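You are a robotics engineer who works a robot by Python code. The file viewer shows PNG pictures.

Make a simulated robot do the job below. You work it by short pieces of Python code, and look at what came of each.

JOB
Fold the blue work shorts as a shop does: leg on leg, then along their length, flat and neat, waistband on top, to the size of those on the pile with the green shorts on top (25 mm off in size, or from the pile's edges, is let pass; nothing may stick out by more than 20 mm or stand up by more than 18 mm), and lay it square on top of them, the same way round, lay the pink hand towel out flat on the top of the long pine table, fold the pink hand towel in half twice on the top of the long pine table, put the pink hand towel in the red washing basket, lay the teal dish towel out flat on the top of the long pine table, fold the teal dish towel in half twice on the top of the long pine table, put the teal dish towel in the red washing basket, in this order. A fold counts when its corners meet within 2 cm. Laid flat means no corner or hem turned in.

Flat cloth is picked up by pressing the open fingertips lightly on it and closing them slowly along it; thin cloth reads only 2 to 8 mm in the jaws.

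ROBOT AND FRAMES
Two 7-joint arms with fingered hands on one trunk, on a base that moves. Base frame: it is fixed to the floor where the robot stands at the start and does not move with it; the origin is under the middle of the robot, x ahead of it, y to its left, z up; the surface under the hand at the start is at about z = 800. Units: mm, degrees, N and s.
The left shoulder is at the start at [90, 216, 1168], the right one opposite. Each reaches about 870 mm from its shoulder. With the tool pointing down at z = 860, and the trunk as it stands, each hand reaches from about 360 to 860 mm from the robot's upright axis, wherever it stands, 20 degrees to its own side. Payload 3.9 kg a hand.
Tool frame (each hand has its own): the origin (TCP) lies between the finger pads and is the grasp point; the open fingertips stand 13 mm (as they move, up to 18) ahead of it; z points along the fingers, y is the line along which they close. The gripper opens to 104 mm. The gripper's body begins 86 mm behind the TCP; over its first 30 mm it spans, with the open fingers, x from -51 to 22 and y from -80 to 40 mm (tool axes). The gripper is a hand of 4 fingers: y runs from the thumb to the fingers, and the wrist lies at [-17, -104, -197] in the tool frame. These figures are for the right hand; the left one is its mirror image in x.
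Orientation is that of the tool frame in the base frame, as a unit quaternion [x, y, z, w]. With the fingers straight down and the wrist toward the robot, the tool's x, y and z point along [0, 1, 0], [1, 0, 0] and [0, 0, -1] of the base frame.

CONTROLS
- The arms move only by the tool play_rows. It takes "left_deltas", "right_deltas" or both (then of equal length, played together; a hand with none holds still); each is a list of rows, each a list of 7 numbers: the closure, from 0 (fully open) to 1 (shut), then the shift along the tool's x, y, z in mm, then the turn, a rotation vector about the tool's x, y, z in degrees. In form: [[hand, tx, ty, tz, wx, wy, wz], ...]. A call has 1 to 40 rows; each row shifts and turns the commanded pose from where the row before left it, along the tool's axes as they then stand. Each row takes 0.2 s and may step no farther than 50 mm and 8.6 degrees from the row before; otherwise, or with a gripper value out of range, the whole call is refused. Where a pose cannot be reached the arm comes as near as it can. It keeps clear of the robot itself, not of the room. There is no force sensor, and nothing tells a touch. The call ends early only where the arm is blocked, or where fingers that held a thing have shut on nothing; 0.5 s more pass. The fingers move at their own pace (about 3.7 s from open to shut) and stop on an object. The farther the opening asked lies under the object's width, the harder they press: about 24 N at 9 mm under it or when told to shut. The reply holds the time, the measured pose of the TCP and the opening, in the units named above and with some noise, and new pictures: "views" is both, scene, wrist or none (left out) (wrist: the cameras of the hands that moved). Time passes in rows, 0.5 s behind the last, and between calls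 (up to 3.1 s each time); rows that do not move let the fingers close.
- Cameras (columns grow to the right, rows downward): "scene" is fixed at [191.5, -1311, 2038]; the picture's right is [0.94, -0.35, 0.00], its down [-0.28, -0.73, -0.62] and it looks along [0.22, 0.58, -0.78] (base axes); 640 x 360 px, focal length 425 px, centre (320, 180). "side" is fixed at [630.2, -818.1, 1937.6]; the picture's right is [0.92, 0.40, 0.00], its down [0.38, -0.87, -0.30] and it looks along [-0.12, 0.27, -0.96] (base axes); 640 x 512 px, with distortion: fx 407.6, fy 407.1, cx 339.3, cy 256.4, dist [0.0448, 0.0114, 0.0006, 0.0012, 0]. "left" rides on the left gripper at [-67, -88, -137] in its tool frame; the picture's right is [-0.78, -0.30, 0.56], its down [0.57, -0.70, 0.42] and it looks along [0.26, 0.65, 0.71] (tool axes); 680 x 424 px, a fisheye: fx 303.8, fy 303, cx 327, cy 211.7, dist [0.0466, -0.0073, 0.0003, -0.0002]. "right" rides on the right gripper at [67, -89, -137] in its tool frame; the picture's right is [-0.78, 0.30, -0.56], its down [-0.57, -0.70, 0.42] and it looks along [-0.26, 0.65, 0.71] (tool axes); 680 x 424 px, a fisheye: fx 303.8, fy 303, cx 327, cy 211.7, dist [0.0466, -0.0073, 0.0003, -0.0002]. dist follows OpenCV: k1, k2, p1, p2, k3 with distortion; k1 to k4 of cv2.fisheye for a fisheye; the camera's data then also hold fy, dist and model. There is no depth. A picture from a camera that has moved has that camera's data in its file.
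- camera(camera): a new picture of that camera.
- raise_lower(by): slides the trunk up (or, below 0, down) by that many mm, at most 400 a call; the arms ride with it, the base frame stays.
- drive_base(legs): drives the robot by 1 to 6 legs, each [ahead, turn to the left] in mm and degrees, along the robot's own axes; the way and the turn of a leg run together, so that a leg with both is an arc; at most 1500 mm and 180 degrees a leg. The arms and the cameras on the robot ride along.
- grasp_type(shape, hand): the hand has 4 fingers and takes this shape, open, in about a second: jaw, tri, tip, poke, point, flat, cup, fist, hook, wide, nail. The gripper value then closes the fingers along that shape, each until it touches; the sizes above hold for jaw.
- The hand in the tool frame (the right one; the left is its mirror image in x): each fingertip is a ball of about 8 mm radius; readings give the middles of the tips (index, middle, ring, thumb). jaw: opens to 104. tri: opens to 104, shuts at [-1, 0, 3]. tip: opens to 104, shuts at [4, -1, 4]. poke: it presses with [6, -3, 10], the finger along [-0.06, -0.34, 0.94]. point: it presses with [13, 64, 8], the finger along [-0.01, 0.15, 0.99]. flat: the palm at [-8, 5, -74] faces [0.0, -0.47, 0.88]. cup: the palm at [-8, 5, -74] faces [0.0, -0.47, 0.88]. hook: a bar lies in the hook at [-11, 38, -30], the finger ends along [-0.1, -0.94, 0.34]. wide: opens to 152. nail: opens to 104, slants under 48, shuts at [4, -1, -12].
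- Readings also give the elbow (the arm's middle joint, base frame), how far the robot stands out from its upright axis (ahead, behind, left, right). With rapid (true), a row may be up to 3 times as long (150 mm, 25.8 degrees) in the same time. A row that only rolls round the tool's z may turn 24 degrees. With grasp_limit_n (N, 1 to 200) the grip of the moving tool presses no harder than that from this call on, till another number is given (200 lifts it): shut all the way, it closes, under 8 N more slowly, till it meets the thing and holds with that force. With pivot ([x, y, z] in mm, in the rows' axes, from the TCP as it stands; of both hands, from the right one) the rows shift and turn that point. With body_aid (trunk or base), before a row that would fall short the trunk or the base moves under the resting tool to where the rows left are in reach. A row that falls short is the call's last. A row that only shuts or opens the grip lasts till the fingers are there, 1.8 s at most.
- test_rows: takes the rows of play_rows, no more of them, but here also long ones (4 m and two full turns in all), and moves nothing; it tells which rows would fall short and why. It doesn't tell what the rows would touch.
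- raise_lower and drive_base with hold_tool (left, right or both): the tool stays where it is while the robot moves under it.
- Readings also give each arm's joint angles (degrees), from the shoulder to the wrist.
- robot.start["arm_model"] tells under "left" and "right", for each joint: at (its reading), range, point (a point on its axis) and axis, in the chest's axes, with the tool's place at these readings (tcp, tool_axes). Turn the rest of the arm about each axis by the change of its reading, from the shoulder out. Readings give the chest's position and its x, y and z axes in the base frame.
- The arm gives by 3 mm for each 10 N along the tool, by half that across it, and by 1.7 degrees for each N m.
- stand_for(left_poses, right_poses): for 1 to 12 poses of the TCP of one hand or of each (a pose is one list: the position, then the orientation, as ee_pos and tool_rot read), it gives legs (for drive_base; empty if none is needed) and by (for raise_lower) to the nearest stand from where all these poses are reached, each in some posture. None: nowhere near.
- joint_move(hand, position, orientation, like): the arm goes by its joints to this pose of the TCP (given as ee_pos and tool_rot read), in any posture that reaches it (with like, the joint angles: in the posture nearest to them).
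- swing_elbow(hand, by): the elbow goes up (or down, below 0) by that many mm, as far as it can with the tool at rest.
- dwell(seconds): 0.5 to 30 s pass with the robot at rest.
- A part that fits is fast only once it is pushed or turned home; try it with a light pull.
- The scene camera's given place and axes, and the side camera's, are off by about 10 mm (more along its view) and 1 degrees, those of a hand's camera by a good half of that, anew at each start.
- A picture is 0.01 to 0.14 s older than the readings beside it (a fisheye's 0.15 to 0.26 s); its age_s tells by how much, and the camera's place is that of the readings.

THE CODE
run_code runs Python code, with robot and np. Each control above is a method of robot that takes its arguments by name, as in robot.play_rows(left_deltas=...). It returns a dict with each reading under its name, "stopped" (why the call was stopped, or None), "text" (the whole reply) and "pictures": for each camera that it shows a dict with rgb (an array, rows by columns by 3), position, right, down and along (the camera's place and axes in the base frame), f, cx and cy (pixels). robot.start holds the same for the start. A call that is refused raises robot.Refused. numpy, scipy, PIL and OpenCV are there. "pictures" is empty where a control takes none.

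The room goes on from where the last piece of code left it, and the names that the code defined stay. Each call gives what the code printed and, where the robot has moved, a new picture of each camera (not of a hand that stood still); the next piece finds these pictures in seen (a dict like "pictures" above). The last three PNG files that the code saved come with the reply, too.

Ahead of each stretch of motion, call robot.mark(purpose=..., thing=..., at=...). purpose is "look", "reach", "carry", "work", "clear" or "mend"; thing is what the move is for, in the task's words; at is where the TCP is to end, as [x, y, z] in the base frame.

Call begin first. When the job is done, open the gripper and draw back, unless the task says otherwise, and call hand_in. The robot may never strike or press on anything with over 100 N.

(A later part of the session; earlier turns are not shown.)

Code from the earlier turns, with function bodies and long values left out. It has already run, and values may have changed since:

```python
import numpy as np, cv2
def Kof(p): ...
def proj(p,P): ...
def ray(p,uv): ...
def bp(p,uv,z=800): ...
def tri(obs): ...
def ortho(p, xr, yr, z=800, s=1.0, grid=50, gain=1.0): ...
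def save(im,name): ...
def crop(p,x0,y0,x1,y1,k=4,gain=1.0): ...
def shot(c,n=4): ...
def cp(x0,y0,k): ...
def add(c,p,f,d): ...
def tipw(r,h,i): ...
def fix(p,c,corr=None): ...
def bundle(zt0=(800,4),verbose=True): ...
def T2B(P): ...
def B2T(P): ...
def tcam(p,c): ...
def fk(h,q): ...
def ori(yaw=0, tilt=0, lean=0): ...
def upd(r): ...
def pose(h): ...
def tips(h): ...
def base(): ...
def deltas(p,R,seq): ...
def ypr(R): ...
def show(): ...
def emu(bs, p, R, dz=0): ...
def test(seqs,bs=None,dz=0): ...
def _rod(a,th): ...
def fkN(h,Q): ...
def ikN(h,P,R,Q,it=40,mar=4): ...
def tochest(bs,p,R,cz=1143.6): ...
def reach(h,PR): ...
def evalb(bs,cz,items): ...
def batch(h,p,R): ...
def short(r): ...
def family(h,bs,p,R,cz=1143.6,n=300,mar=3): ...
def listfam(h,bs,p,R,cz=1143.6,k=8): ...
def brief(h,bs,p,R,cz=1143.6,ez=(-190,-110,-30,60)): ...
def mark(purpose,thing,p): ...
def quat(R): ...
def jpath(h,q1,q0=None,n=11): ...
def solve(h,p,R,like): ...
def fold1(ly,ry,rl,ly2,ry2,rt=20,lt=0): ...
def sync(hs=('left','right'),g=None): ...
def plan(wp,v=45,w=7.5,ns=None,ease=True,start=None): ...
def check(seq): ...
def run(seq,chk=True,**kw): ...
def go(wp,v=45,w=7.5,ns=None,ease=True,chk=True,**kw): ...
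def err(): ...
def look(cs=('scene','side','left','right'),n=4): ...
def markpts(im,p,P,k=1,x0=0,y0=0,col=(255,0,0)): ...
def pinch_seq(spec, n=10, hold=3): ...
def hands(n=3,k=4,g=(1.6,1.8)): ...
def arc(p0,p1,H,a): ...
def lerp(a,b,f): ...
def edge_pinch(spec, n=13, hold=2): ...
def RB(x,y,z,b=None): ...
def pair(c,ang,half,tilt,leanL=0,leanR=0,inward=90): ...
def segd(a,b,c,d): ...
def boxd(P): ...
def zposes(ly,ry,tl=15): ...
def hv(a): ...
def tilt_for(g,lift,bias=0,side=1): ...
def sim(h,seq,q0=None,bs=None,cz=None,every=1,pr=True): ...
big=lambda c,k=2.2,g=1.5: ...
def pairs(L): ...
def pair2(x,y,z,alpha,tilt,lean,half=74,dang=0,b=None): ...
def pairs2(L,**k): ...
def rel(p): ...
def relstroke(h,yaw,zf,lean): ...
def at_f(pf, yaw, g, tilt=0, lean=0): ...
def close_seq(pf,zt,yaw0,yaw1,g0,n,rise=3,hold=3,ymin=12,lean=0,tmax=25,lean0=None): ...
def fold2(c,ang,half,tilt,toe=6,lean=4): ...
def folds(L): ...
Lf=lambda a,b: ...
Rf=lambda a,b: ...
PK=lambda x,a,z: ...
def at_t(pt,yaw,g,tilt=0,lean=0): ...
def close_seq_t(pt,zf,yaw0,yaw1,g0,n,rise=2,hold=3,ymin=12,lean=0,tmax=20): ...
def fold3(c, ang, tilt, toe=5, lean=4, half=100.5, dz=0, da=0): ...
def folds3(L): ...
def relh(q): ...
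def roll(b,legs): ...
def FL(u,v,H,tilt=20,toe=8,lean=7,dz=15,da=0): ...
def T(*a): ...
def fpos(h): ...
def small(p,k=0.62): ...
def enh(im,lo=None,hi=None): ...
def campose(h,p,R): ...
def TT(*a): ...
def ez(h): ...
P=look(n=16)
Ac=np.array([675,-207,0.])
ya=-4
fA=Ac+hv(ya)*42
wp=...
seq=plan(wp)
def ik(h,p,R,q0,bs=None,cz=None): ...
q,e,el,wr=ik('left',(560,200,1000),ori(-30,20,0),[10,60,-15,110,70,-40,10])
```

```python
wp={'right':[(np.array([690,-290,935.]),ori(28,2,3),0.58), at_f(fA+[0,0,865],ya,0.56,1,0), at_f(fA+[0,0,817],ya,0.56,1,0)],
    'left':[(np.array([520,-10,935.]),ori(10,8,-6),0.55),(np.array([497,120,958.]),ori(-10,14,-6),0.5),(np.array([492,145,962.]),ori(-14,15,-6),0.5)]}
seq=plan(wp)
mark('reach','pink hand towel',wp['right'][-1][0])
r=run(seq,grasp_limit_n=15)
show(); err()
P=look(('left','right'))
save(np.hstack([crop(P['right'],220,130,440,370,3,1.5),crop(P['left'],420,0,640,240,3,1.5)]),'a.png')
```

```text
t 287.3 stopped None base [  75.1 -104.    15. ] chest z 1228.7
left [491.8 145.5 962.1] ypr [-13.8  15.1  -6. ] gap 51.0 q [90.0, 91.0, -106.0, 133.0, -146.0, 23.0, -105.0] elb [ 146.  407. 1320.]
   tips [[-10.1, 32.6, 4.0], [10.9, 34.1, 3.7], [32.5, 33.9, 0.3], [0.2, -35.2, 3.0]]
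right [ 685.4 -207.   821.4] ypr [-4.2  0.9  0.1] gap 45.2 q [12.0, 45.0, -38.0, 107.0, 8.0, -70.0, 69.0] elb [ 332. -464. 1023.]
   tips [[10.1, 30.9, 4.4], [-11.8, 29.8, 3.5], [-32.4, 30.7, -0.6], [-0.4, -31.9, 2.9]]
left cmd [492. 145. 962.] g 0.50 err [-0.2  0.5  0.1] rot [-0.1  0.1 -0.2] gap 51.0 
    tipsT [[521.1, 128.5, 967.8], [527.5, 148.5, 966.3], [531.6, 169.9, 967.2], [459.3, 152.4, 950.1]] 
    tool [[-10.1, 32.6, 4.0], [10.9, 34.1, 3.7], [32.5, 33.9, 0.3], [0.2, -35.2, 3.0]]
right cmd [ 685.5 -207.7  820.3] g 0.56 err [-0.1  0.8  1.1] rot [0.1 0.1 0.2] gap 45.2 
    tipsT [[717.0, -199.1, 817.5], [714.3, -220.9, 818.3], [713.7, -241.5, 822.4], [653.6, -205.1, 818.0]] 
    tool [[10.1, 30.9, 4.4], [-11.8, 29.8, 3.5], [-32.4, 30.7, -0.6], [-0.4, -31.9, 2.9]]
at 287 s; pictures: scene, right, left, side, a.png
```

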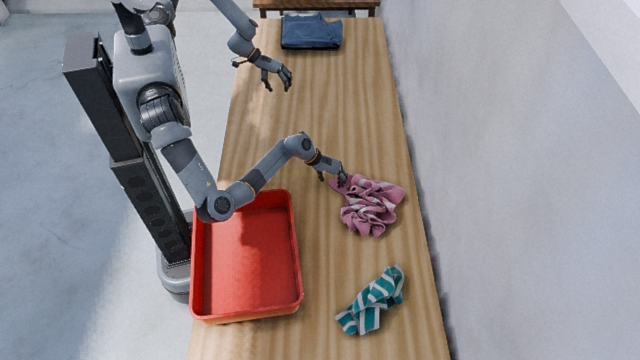

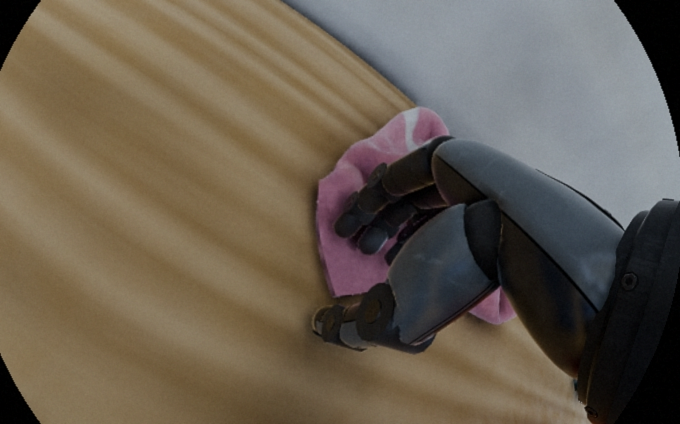

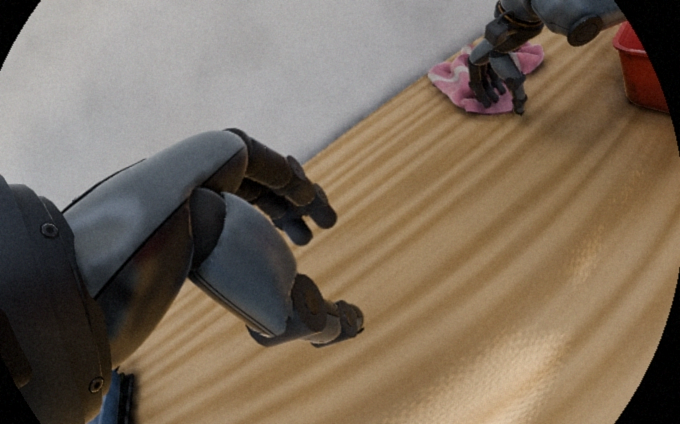

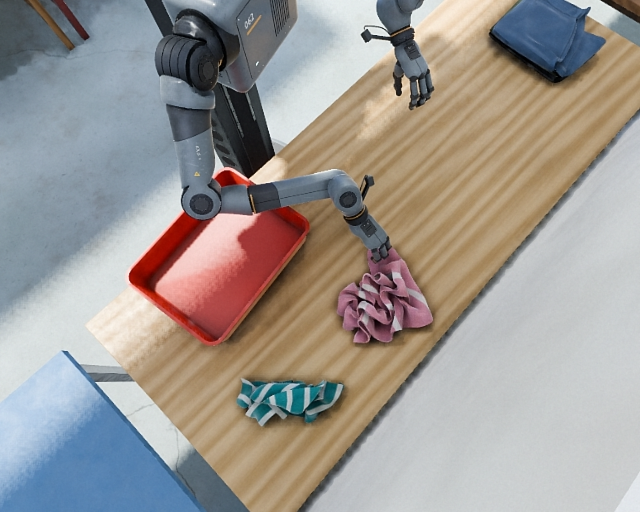

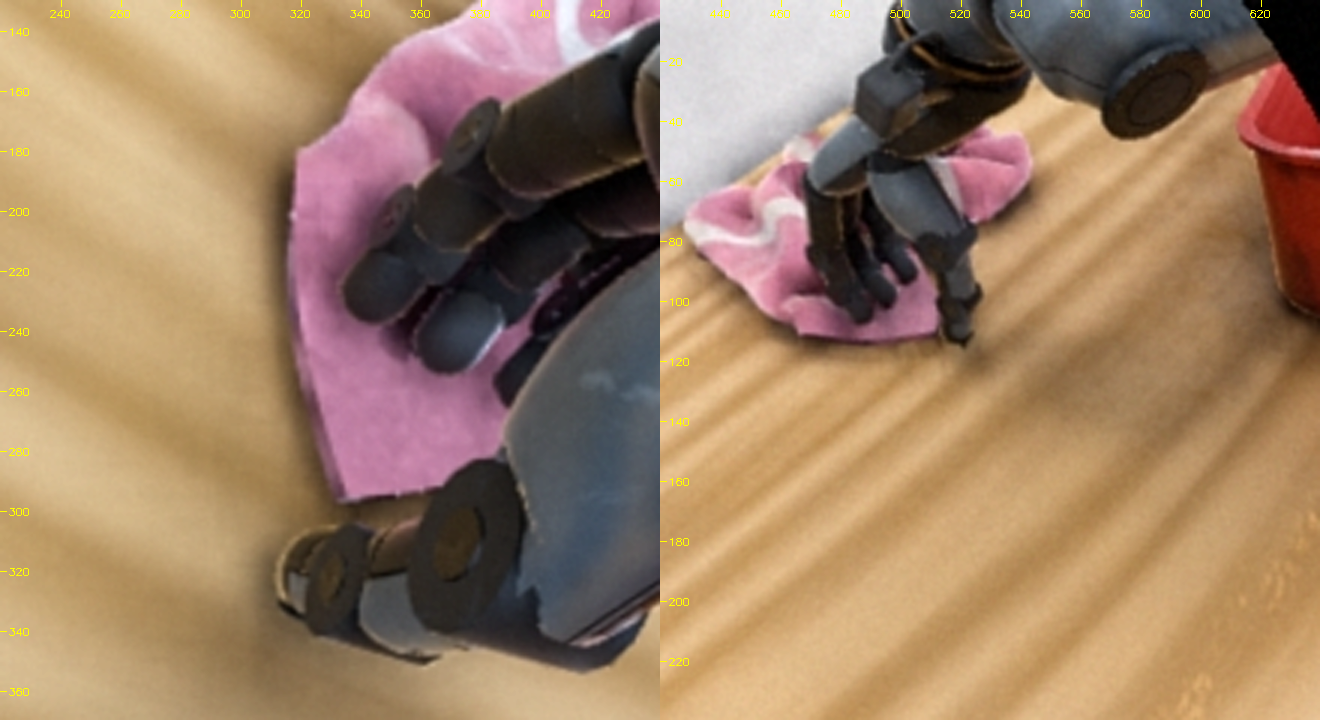

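```python
r=run(plan({'right':[at_f(fA+[0,0,809.5],ya,0.56,2,0)]},ns=[2]))
err()
print(close_seq(fA+[0,0,809.5],808.5,ya,ya,0.56,9)[0][0], [ (np.round(s[0],1).tolist(),round(s[2],2)) for s in close_seq(fA+[0,0,809.5],808.5,ya,ya,0.56,9)])
```

```text
left cmd [492. 145. 962.] g 0.50 err [-0.7  0.3  0.3] rot [-0.1  0.1 -0.2] gap 51.0 
    tipsT [[520.6, 128.3, 968.0], [526.9, 148.3, 966.5], [531.1, 169.7, 967.4], [458.8, 152.2, 950.3]] 
    tool [[-10.1, 32.6, 4.0], [10.9, 34.1, 3.7], [32.5, 33.9, 0.3], [0.2, -35.2, 3.0]]
right cmd [ 685.4 -207.7  812.2] g 0.56 err [0.5 0.7 3.6] rot [-0.5  0.   0.2] gap 45.2 
    tipsT [[716.7, -200.0, 813.4], [714.9, -220.9, 813.6], [714.2, -241.5, 817.7], [654.3, -205.1, 811.5]] 
    tool [[9.2, 30.0, 3.7], [-11.8, 29.8, 3.5], [-32.4, 30.7, -0.6], [-0.4, -31.9, 2.9]]
[ 687.9 -207.9  812.5] [([687.9, -207.9, 812.5], 0.61), ([690.4, -208.1, 812.5], 0.66), ([692.9, -208.3, 812.5], 0.71), ([695.3, -208.4, 812.2], 0.76), ([697.7, -208.6, 812.2], 0.8), ([700.1, -208.8, 812.1], 0.85), ([702.5, -208.9, 812.4], 0.9), ([704.4, -209.1, 812.6], 0.95), ([704.3, -209.1, 812.9], 1.0), ([704.3, -209.1, 812.9], 1.0), ([704.3, -209.1, 812.9], 1.0), ([704.3, -209.1, 812.9], 1.0)]
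at 288 s; pictures: scene, right, side
```

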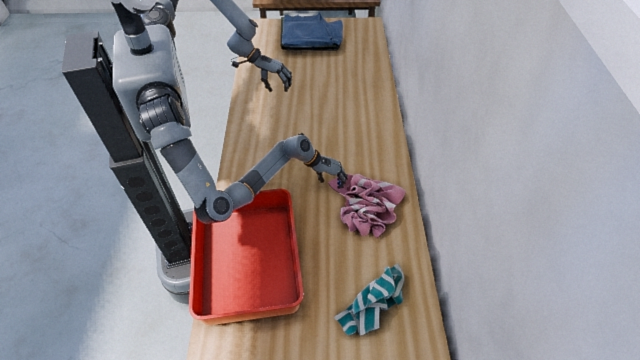

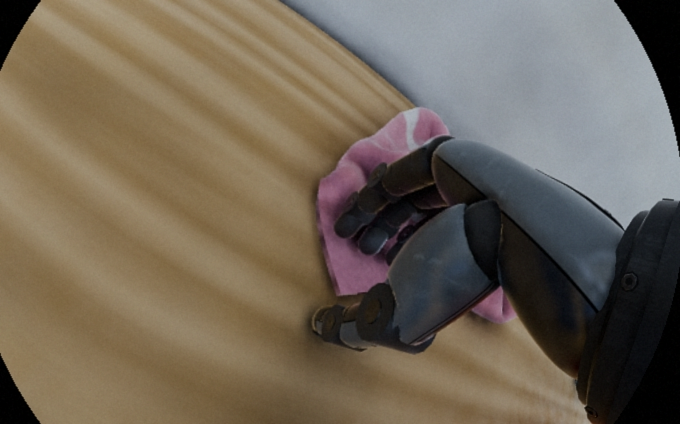

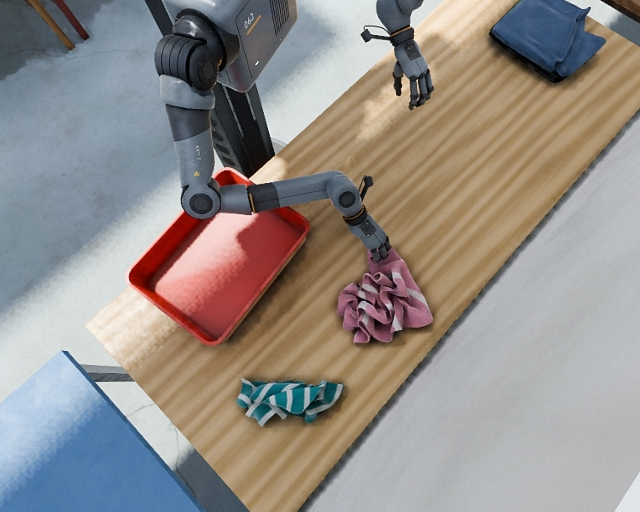

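```python
s=close_seq(fA+[0,0,811.3],809.3,ya,ya,0.56,9)
r=run({'right':s},grasp_limit_n=15)
err()
P=look(('left','right'))
save(np.hstack([crop(P['right'],260,170,440,350,4,1.6),crop(P['left'],440,40,560,160,6,1.5)]),'a.png')
```

```text
left cmd [492. 145. 962.] g 0.50 err [-0.8  0.6  0.3] rot [-0.1  0.1 -0.2] gap 51.0 
    tipsT [[520.5, 128.6, 968.0], [526.8, 148.6, 966.5], [531.0, 170.0, 967.4], [458.7, 152.5, 950.3]] 
    tool [[-10.1, 32.6, 4.0], [10.9, 34.1, 3.7], [32.5, 33.9, 0.3], [0.2, -35.2, 3.0]]
right cmd [ 704.3 -209.1  814.2] g 1.00 err [-0.5  1.8  4. ] rot [-0.2  0.3  0.1] gap 0.0 
    tipsT [[711.0, -201.0, 815.5], [709.1, -218.1, 815.6], [702.9, -235.5, 818.3], [699.8, -207.8, 814.1]] 
    tool [[6.7, 5.5, 4.7], [-10.5, 4.9, 4.3], [-28.3, 1.1, 0.1], [-0.9, -5.1, 2.6]]
at 291 s; pictures: scene, right, side, a.png
```

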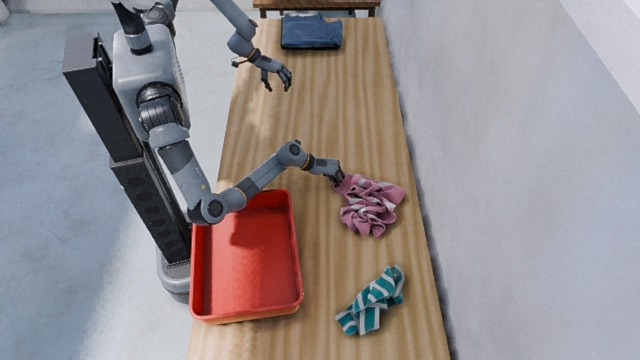

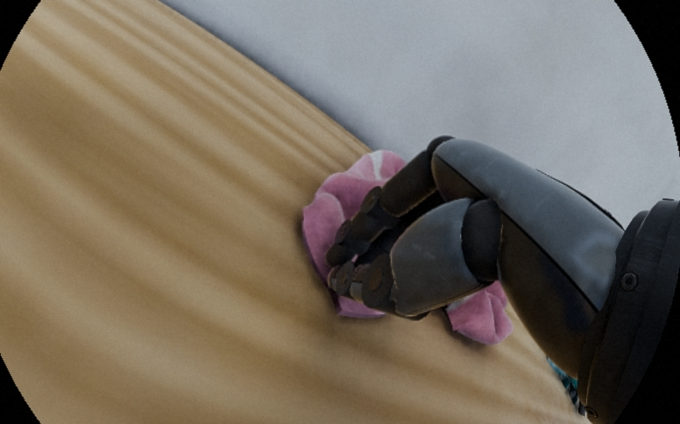

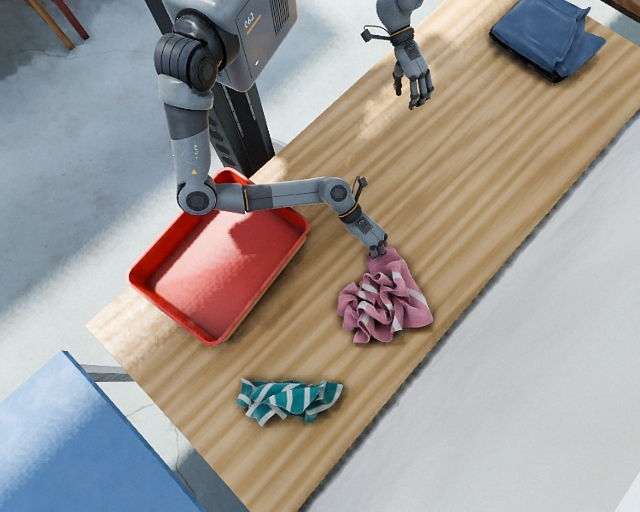

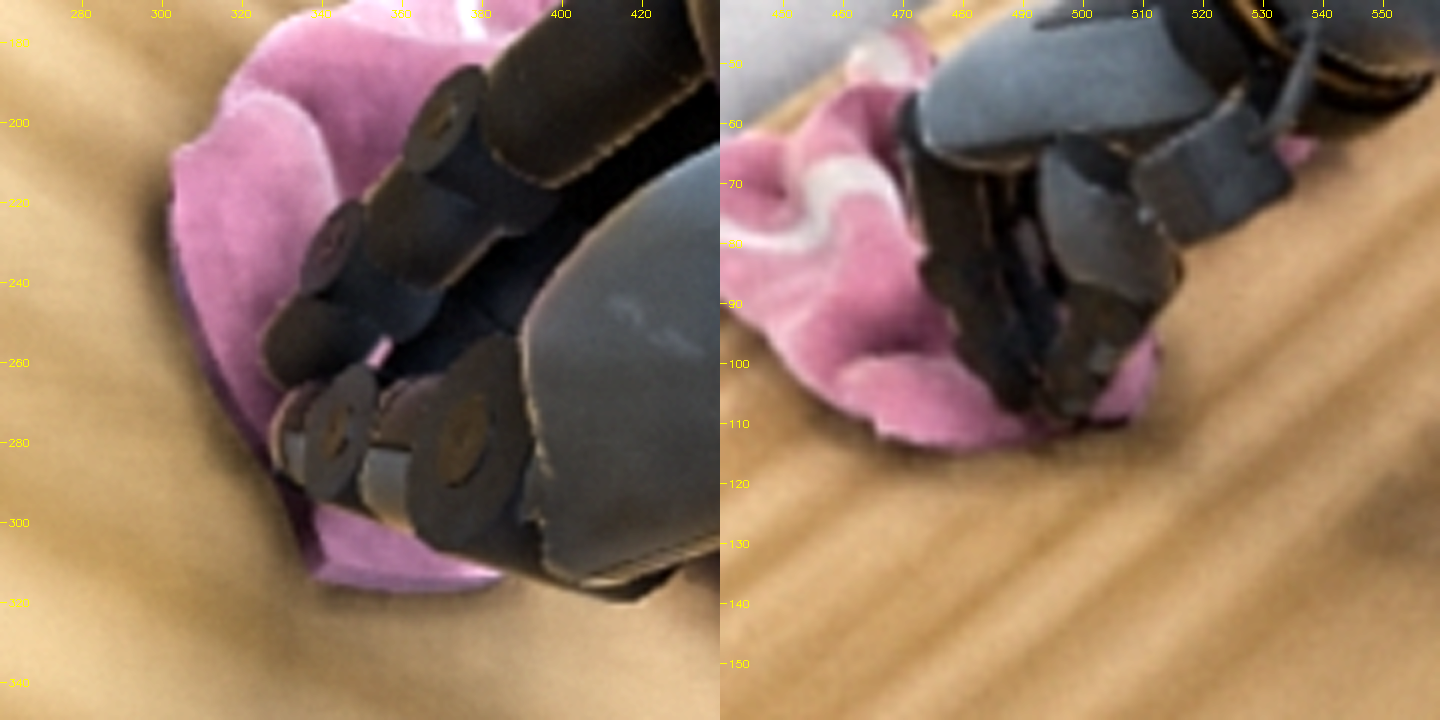

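```python
print(bp(P['right'],(338,313),802).round(1), bp(P['right'],(303,208),803).round(1), bp(P['left'],(510,109),802).round(1))
P=look(('side','right'))
save(np.hstack([ortho(P[c],(640,820),(-300,-130),z=803,s=4,grid=25,gain=1.4) for c in ('right','side')]),'a.png')
```

```text
[[ 687.7 -214.7  802. ]] [[ 761.6 -178.7  803. ]] [[ 681.6 -207.2  802. ]]
at 291 s; pictures: a.png
```

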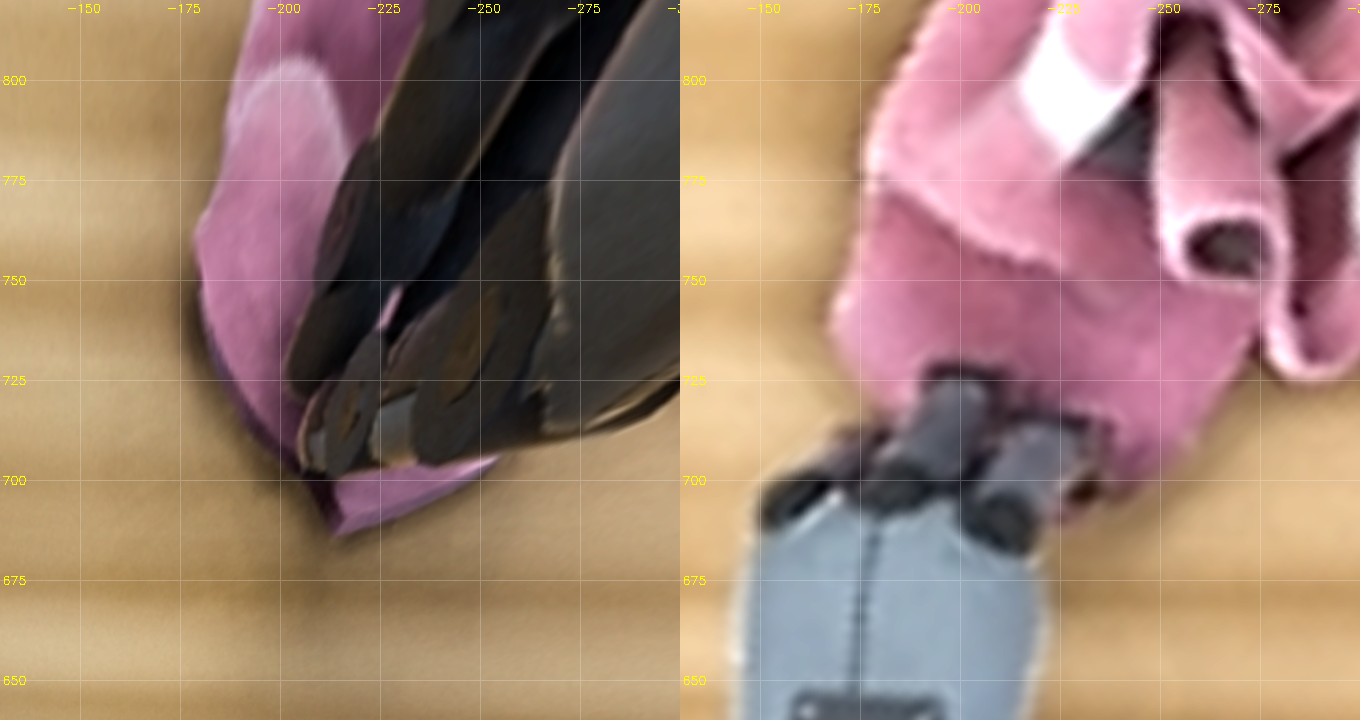

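```python
def both(c,yaw,g,z,tilt=0.8,lean=0):
    R=ori(yaw,tilt,lean); return (np.array([c[0],c[1],z])-R@[0,0,3.5],R,g)
c=np.array([680,-208,0.])+hv(ya)*41
g0=0.53
s=plan({'right':[both(c-hv(ya)*10,ya,0.9,826,8),both(c,ya,g0,823),both(c,ya,g0,811)]},ns=[2,7,3])
s['right']=s['right']+[both(c,ya,g,811) for g in (0.53,0.57,0.61,0.65,0.69,0.73)]
mark('mend','pink hand towel',s['right'][-1][0])
r=run(s)
err()
P=look(('left','right'))
save(np.hstack([crop(P['right'],260,170,440,350,4,1.6),crop(P['left'],440,40,560,160,6,1.5)]),'a.png')
```

```text
left cmd [492. 145. 962.] g 0.50 err [-0.5  0.4  0.3] rot [-0.1  0.1 -0.2] gap 51.0 
    tipsT [[520.7, 128.3, 968.0], [527.1, 148.4, 966.5], [531.2, 169.8, 967.4], [459.0, 152.3, 950.3]] 
    tool [[-10.1, 32.6, 4.0], [10.9, 34.1, 3.7], [32.5, 33.9, 0.3], [0.2, -35.2, 3.0]]
right cmd [ 720.9 -210.9  814.5] g 0.73 err [0.7 0.6 3.2] rot [-0.4 -0.1 -0.1] gap 24.6 
    tipsT [[741.0, -202.8, 815.2], [740.7, -223.1, 814.0], [736.3, -242.4, 817.9], [705.6, -208.5, 816.0]] 
    tool [[8.8, 18.8, 2.9], [-11.5, 19.9, 4.1], [-31.0, 16.9, 0.2], [0.7, -16.1, 1.4]]
at 296 s; pictures: scene, right, side, a.png
```

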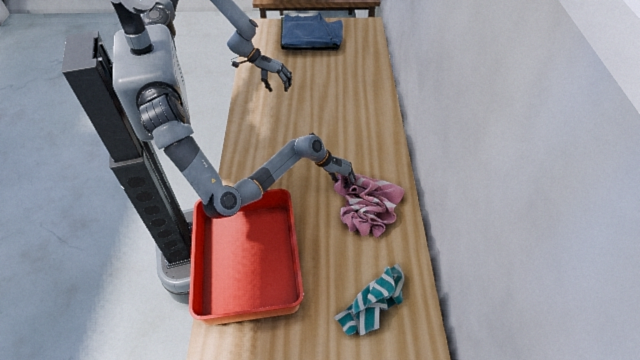

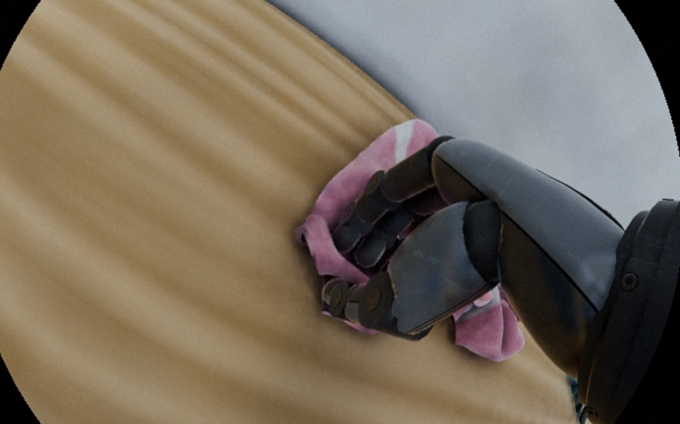

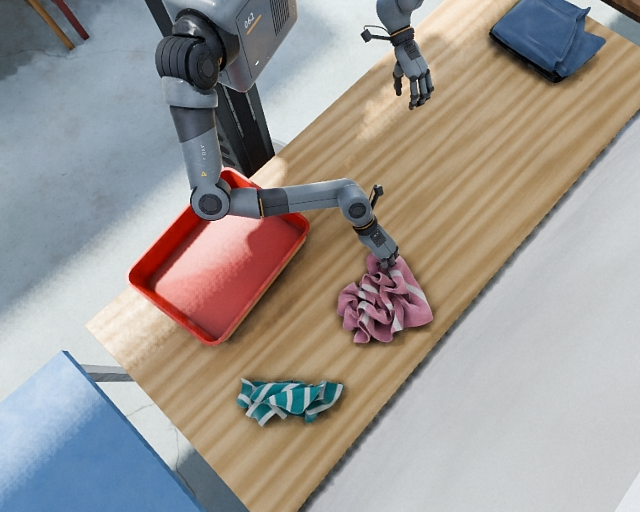

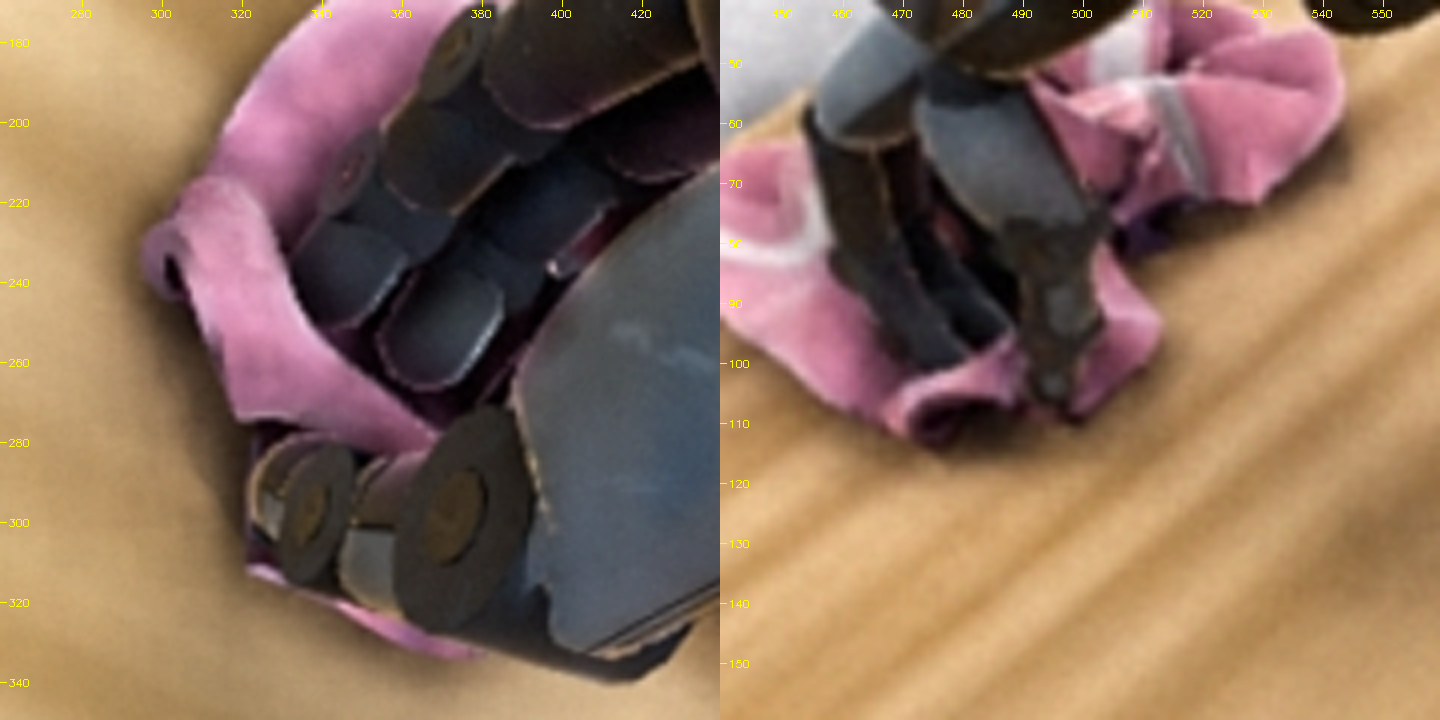

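```python
s={'right':[both(c,ya,g,z,t) for g,z,t in ((0.78,811.5,2),(0.83,812,3),(0.88,812.5,4),(0.94,813,5),(1,813.5,5),(1,813.5,5),(1,813.5,5))]}
s2=plan({'right':[(np.array([715,-200,880.]),ori(0,6,0),1)]},start={'right':s['right'][-1]},v=25)
s['right']+=s2['right']
mark('reach','pink hand towel',s['right'][-1][0])
r=run(s)
err()
P=look(('left','right'))
save(np.hstack([crop(P['right'],260,170,440,350,4,1.6),crop(P['left'],420,0,580,160,4.5,1.5)]),'a.png')
```

```text
left cmd [492. 145. 962.] g 0.50 err [-0.3  0.3  0.2] rot [-0.1  0.1 -0.2] gap 51.0 
    tipsT [[521.0, 128.2, 967.9], [527.3, 148.2, 966.4], [531.5, 169.7, 967.3], [459.2, 152.2, 950.2]] 
    tool [[-10.1, 32.6, 4.0], [10.9, 34.1, 3.7], [32.5, 33.9, 0.3], [0.2, -35.2, 3.0]]
right cmd [ 715. -200.  880.] g 1.00 err [-0.1  0.3  1.3] rot [ 0.2  0.3 -0. ] gap 8.7 
    tipsT [[726.5, -192.0, 879.2], [727.9, -211.0, 878.8], [720.7, -229.8, 882.0], [708.3, -198.8, 879.5]] 
    tool [[7.7, 11.4, 3.3], [-11.3, 12.7, 3.8], [-30.1, 5.9, -0.2], [0.9, -6.7, 1.1]]
at 299 s; pictures: scene, right, side, a.png
```

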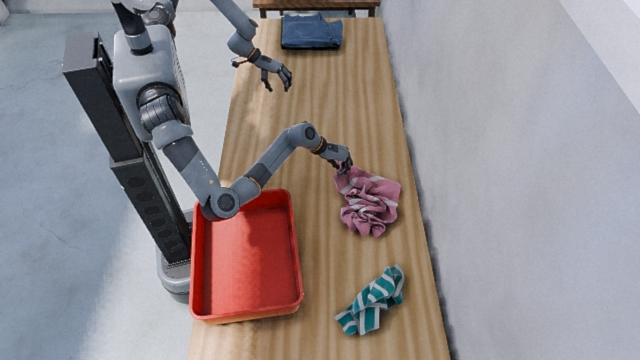

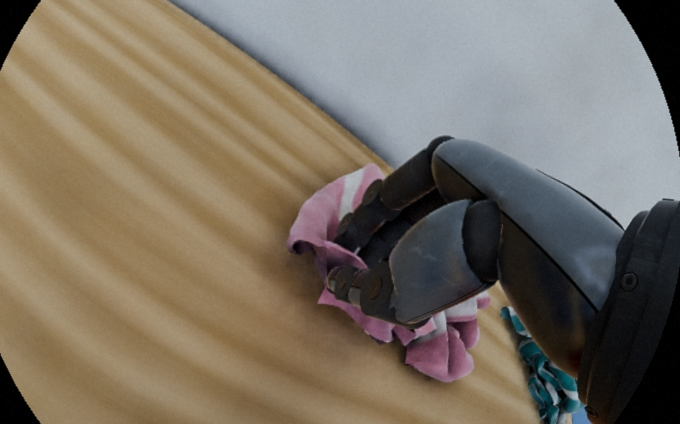

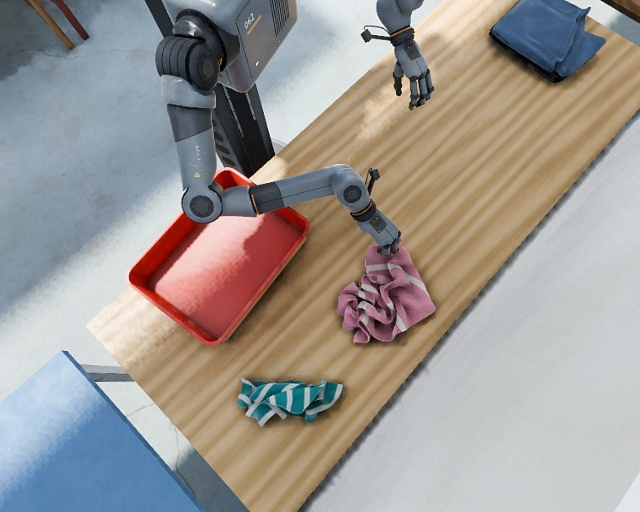

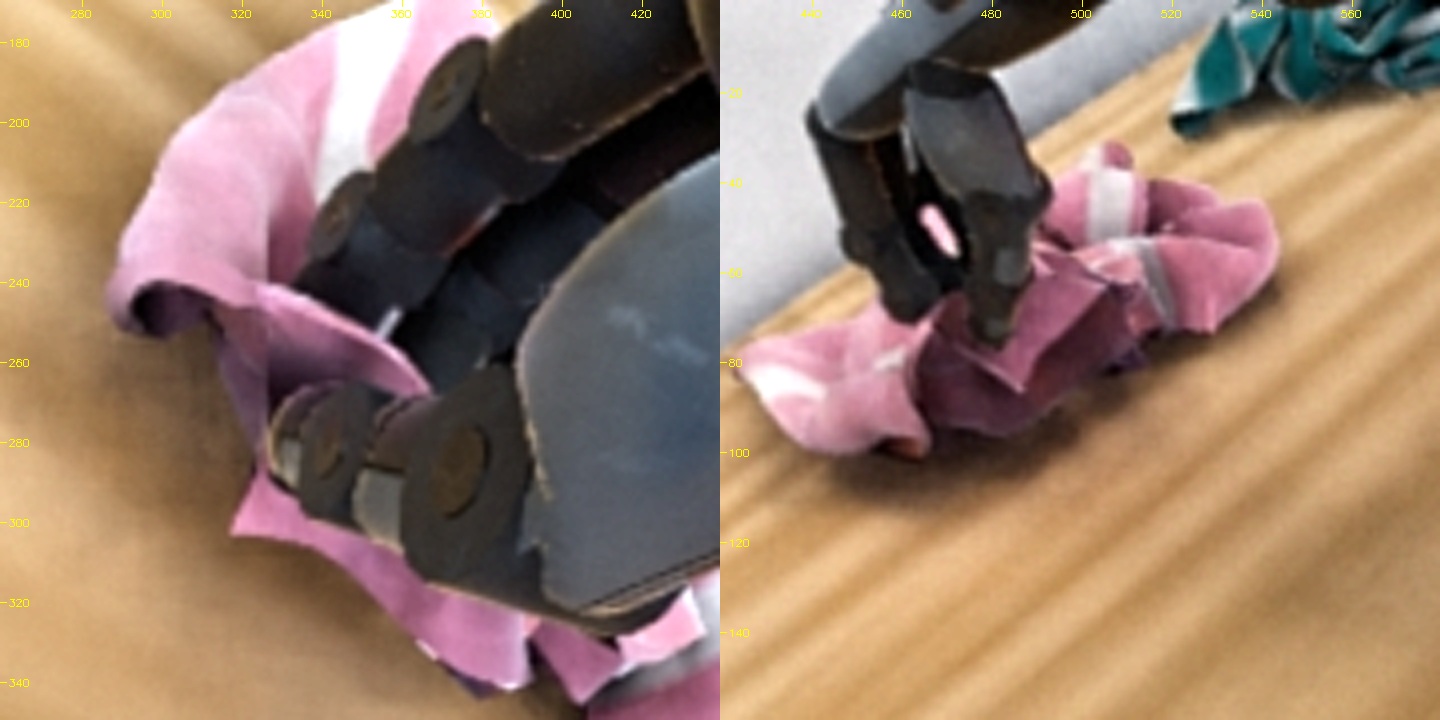

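```python
wp={'right':[(np.array([725,-190,1050.]),ori(12,15,0),1),(np.array([715,-110,1230.]),ori(28,30,0),1),(np.array([700,-10,1290.]),ori(38,38,0),1)]}
seq=plan(wp,v=42)
sim('right',seq['right'],every=2)
mark('work','pink hand towel',wp['right'][-1][0])
r=run(seq)
show()
P=look(n=6)
save(np.hstack([crop(P['side'],330,40,500,320,3,1.2),crop(P['scene'],270,30,420,240,4,1.2)]),'a.png')
save(np.vstack([big('left',1.7,1.2),big('right',1.7,1.3)]),'b.png')
```

```text
0 [ 716. -200.  894.] e 0.0 [16, 49, -35, 111, 11, -70, 63] el [ 351. -470. 1044.] wr [ 590. -219. 1077.] box 358.0
2 [ 722. -197.  965.] e 0.0 [18, 54, -30, 118, 17, -71, 59] el [ 360. -485. 1066.] wr [ 586. -229. 1139.] box 355.0
4 [ 725. -191. 1043.] e 0.0 [22, 58, -24, 124, 25, -72, 53] el [ 373. -494. 1092.] wr [ 581. -237. 1207.] box 351.0
6 [ 723. -172. 1122.] e 0.0 [26, 61, -19, 127, 32, -72, 49] el [ 387. -496. 1113.] wr [ 570. -241. 1269.] box 341.0
8 [ 718. -135. 1196.] e 0.0 [35, 60, -18, 128, 36, -72, 46] el [ 414. -480. 1132.] wr [ 560. -226. 1325.] box 329.0
10 [ 712.  -87. 1251.] e 0.0 [44, 57, -20, 126, 38, -70, 44] el [ 441. -454. 1146.] wr [ 555. -201. 1361.] box 323.0
12 [ 702.  -24. 1285.] e 0.0 [52, 51, -26, 123, 35, -68, 44] el [ 467. -416. 1155.] wr [ 551. -159. 1379.] box 322.0
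13 [ 700.  -10. 1290.] e 0.0 [54, 50, -27, 122, 34, -67, 44] el [ 472. -407. 1157.] wr [ 550. -148. 1381.] box 323.0
t 302.5 stopped None base [  75.1 -104.    15. ] chest z 1229.0
left [491.9 145.4 962.2] ypr [-13.8  15.1  -6. ] gap 51.0 q [90.0, 91.0, -106.0, 133.0, -146.0, 23.0, -105.0] elb [ 146.  407. 1320.]
   tips [[-10.1, 32.6, 4.0], [10.9, 34.1, 3.7], [32.5, 33.9, 0.3], [0.2, -35.2, 3.0]]
right [ 700.5   -9.5 1291. ] ypr [38.  38.  -0.1] gap 9.0 q [54.0, 48.0, -27.0, 122.0, 34.0, -68.0, 44.0] elb [ 475. -404. 1155.]
   tips [[7.7, 11.4, 3.3], [-11.3, 12.7, 3.8], [-30.1, 5.9, -0.2], [1.9, -5.5, 1.4]]
at 305 s; pictures: scene, right, side, a.png, b.png
```

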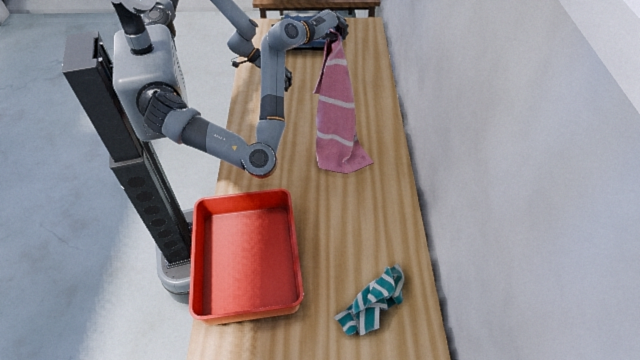

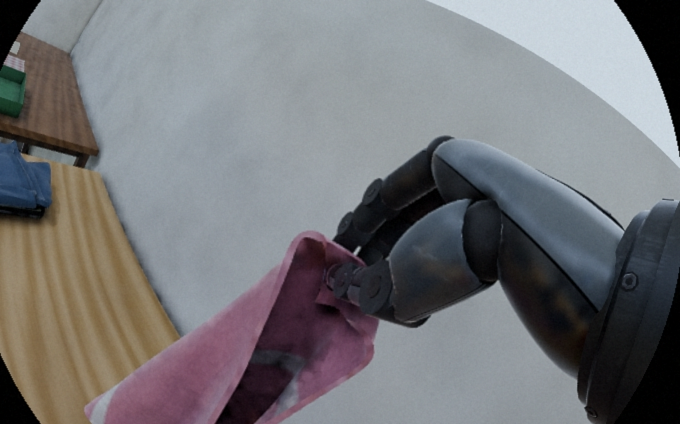

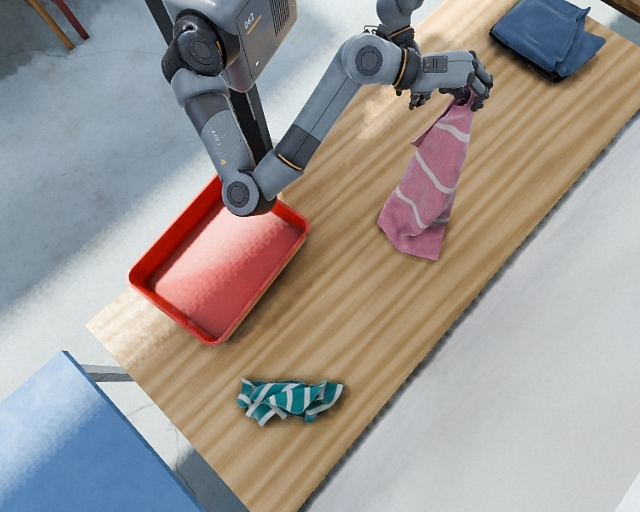

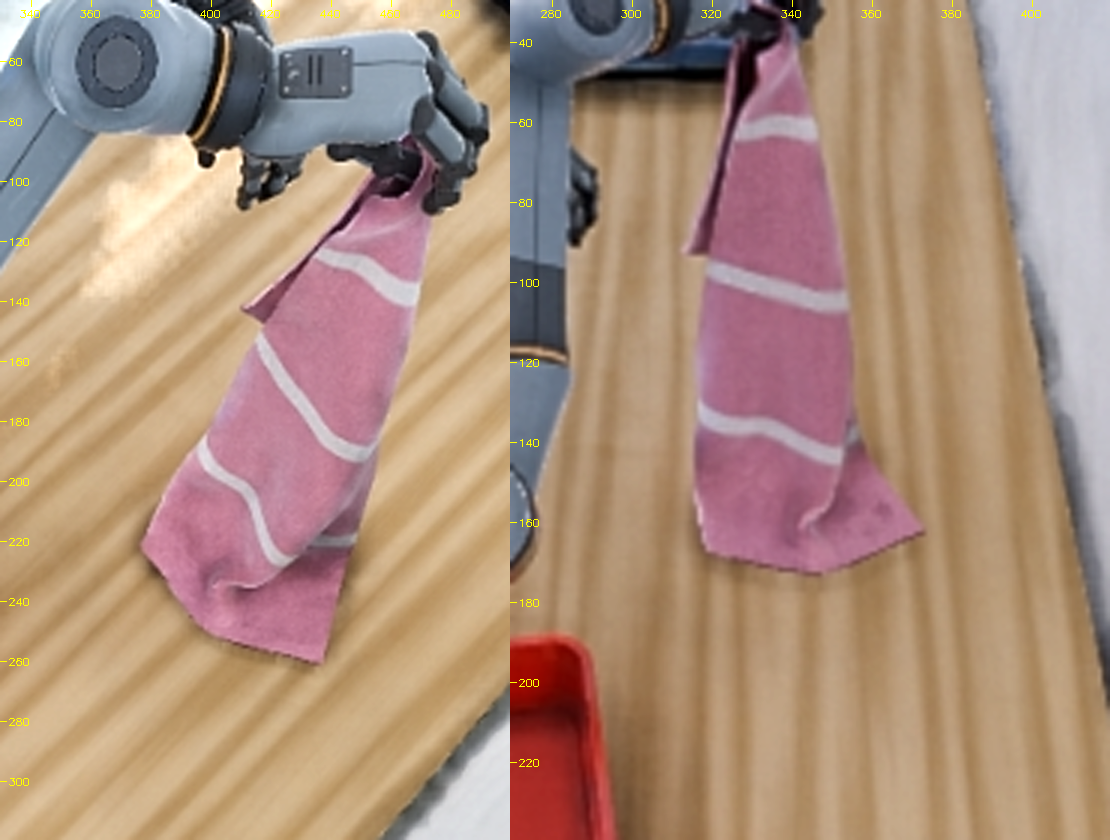

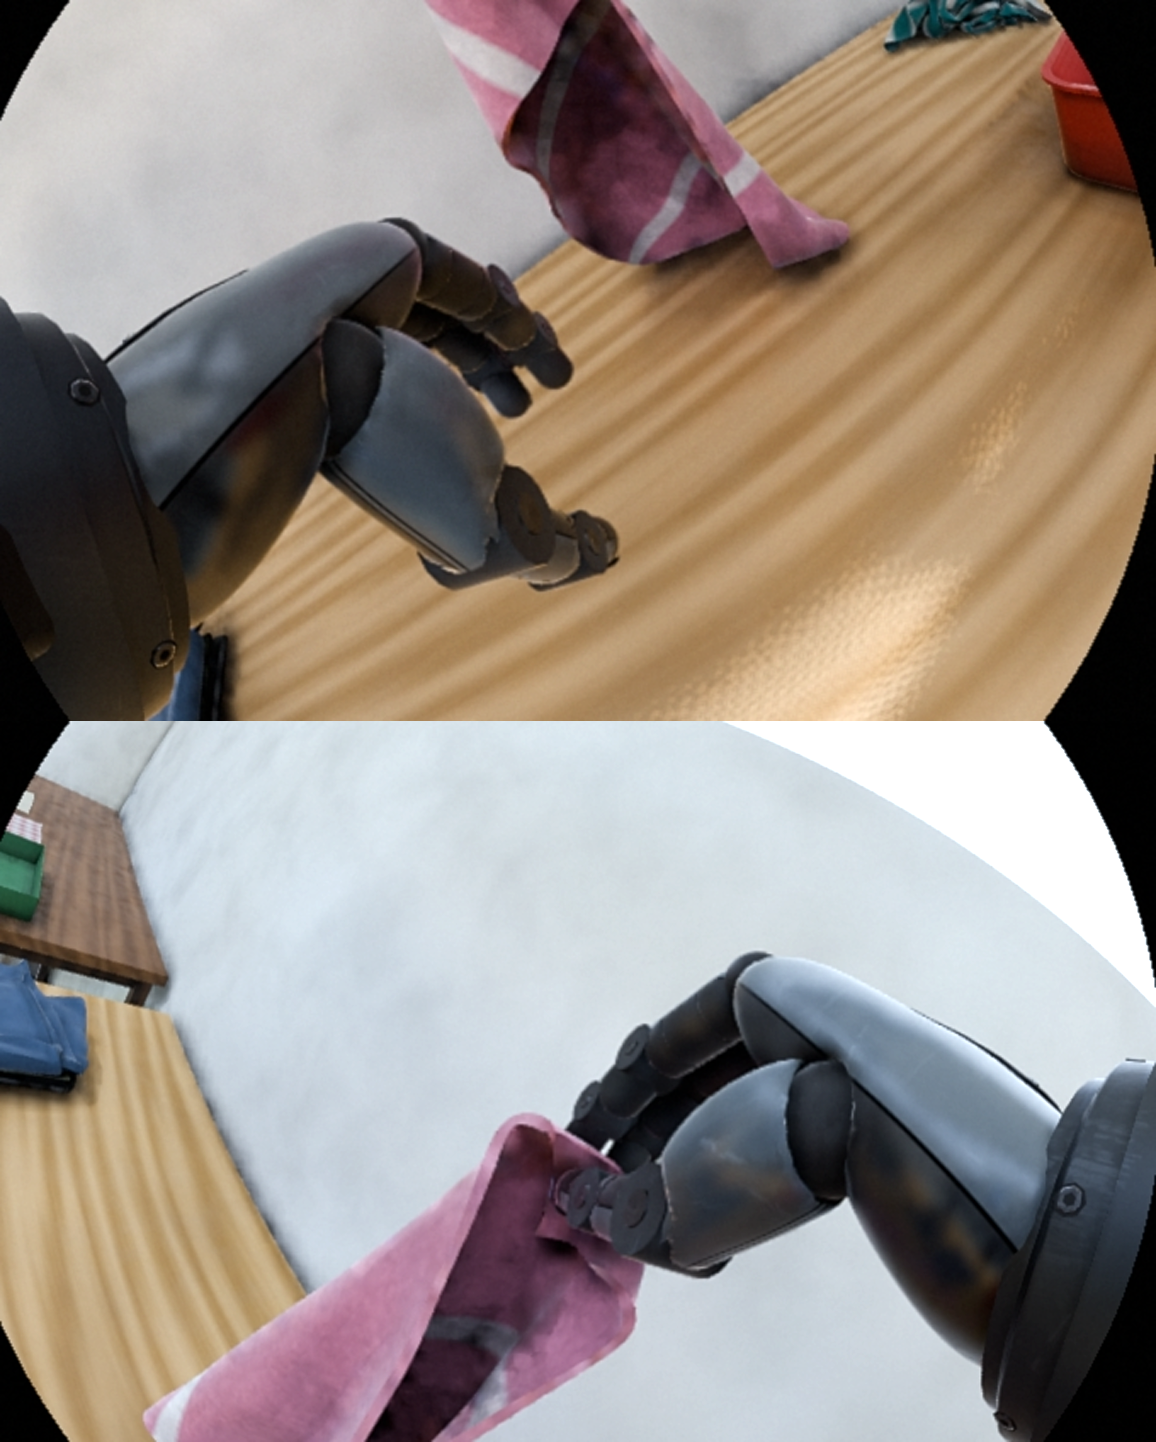

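```python
Bp=T(('side',(410.5,142)),('scene',(313,92.5))); print('B',Bp)
print('D',T(('side',(377,221)),('scene',(318,167)),('left',(457,157))))
print('C',T(('side',(437,260)),('scene',(373,162.5))))
print('mid hem',T(('side',(400,250)),('scene',(347,173))))
for a,b in [((434,124),(326,62)),((416,152),(319,97)),((397,187),(317,132))]: print('stripe at edge',T(('side',a),('scene',b)))
print(proj(P['left'],Bp[0]),proj(P['right'],Bp[0]))
save(np.hstack([crop(P['side'],400,80,480,170,8,1.2),crop(P['scene'],300,25,360,115,8,1.2)]),'a.png')
```

```text
B (array([ 625.,  -31., 1085.]), array([0.6, 0.6]))
D (array([ 655., -106.,  785.]), array([27.8, 17. , 43.2]))
C (array([ 855., -109.,  796.]), array([0.6, 0.6]))
mid hem (array([ 753., -156.,  790.]), array([1.6, 1.6]))
stripe at edge (array([ 670.,  -47., 1221.]), array([1.5, 1.5]))
stripe at edge (array([ 646.,  -30., 1063.]), array([0.2, 0.2]))
stripe at edge (array([640., -66., 924.]), array([2.5, 2.5]))
[358.1 -30.7] [142.5 490.9]
at 305 s; pictures: a.png
```

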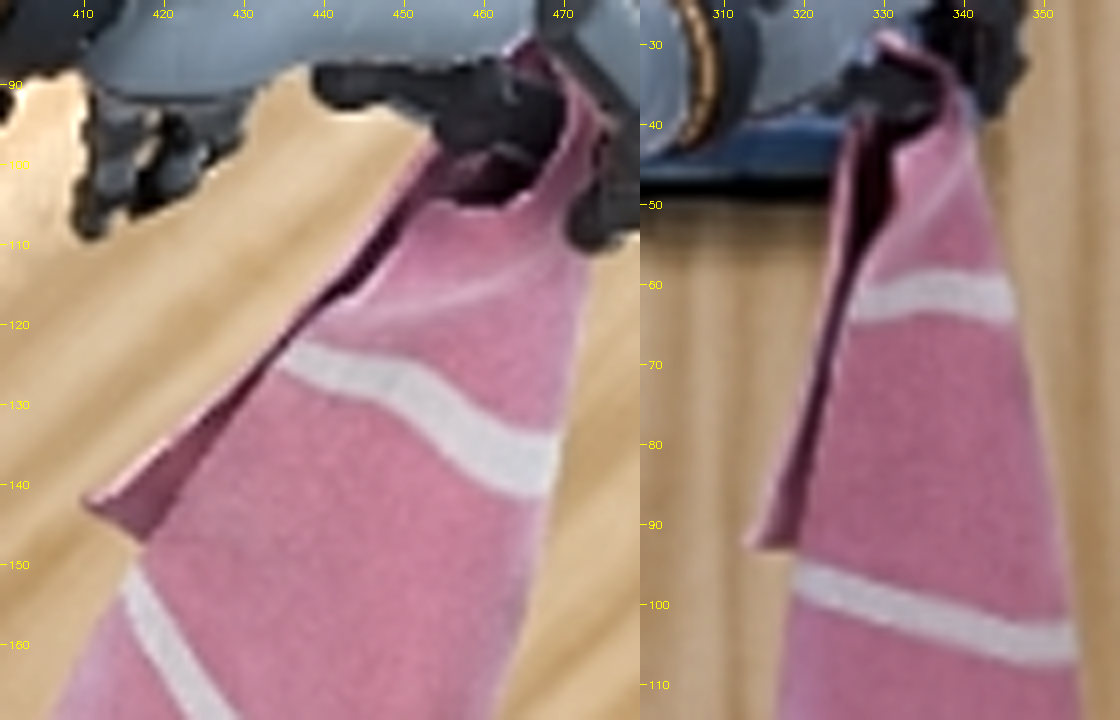

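```python
print('D',T(('side',(377,221)),('scene',(318,167))), bp(P['left'],(457,157),802).round(), bp(P['left'],(457,157),815).round(), bp(P['left'],(498,135),810).round())
for X in [(655,-106,805),(753,-156,803),(855,-109,802),(646,-30,1063),(640,-66,924)]: print(X,proj(P['left'],np.array(X,float)).round())
save(crop(P['left'],230,0,520,180,4.5,1.4),'a.png')
save(crop(P['right'],60,200,420,424,4,1.6),'b.png')
print(T(('right',(85,410)),('left',(262,15))))
```

```text
D (array([ 643., -137.,  806.]), array([2.9, 2.9])) [[678. -72. 802.]] [[662. -63. 815.]] [[ 646. -133.  810.]]
(655, -106, 805) [482. 147.]
(753, -156, 803) [461. 116.]
(855, -109, 802) [409. 120.]
(646, -30, 1063) [359.  -6.]
(640, -66, 924) [443.  90.]
(array([ 621.,   56., 1088.]), array([13.3, 13.3]))
at 305 s; pictures: a.png, b.png
```

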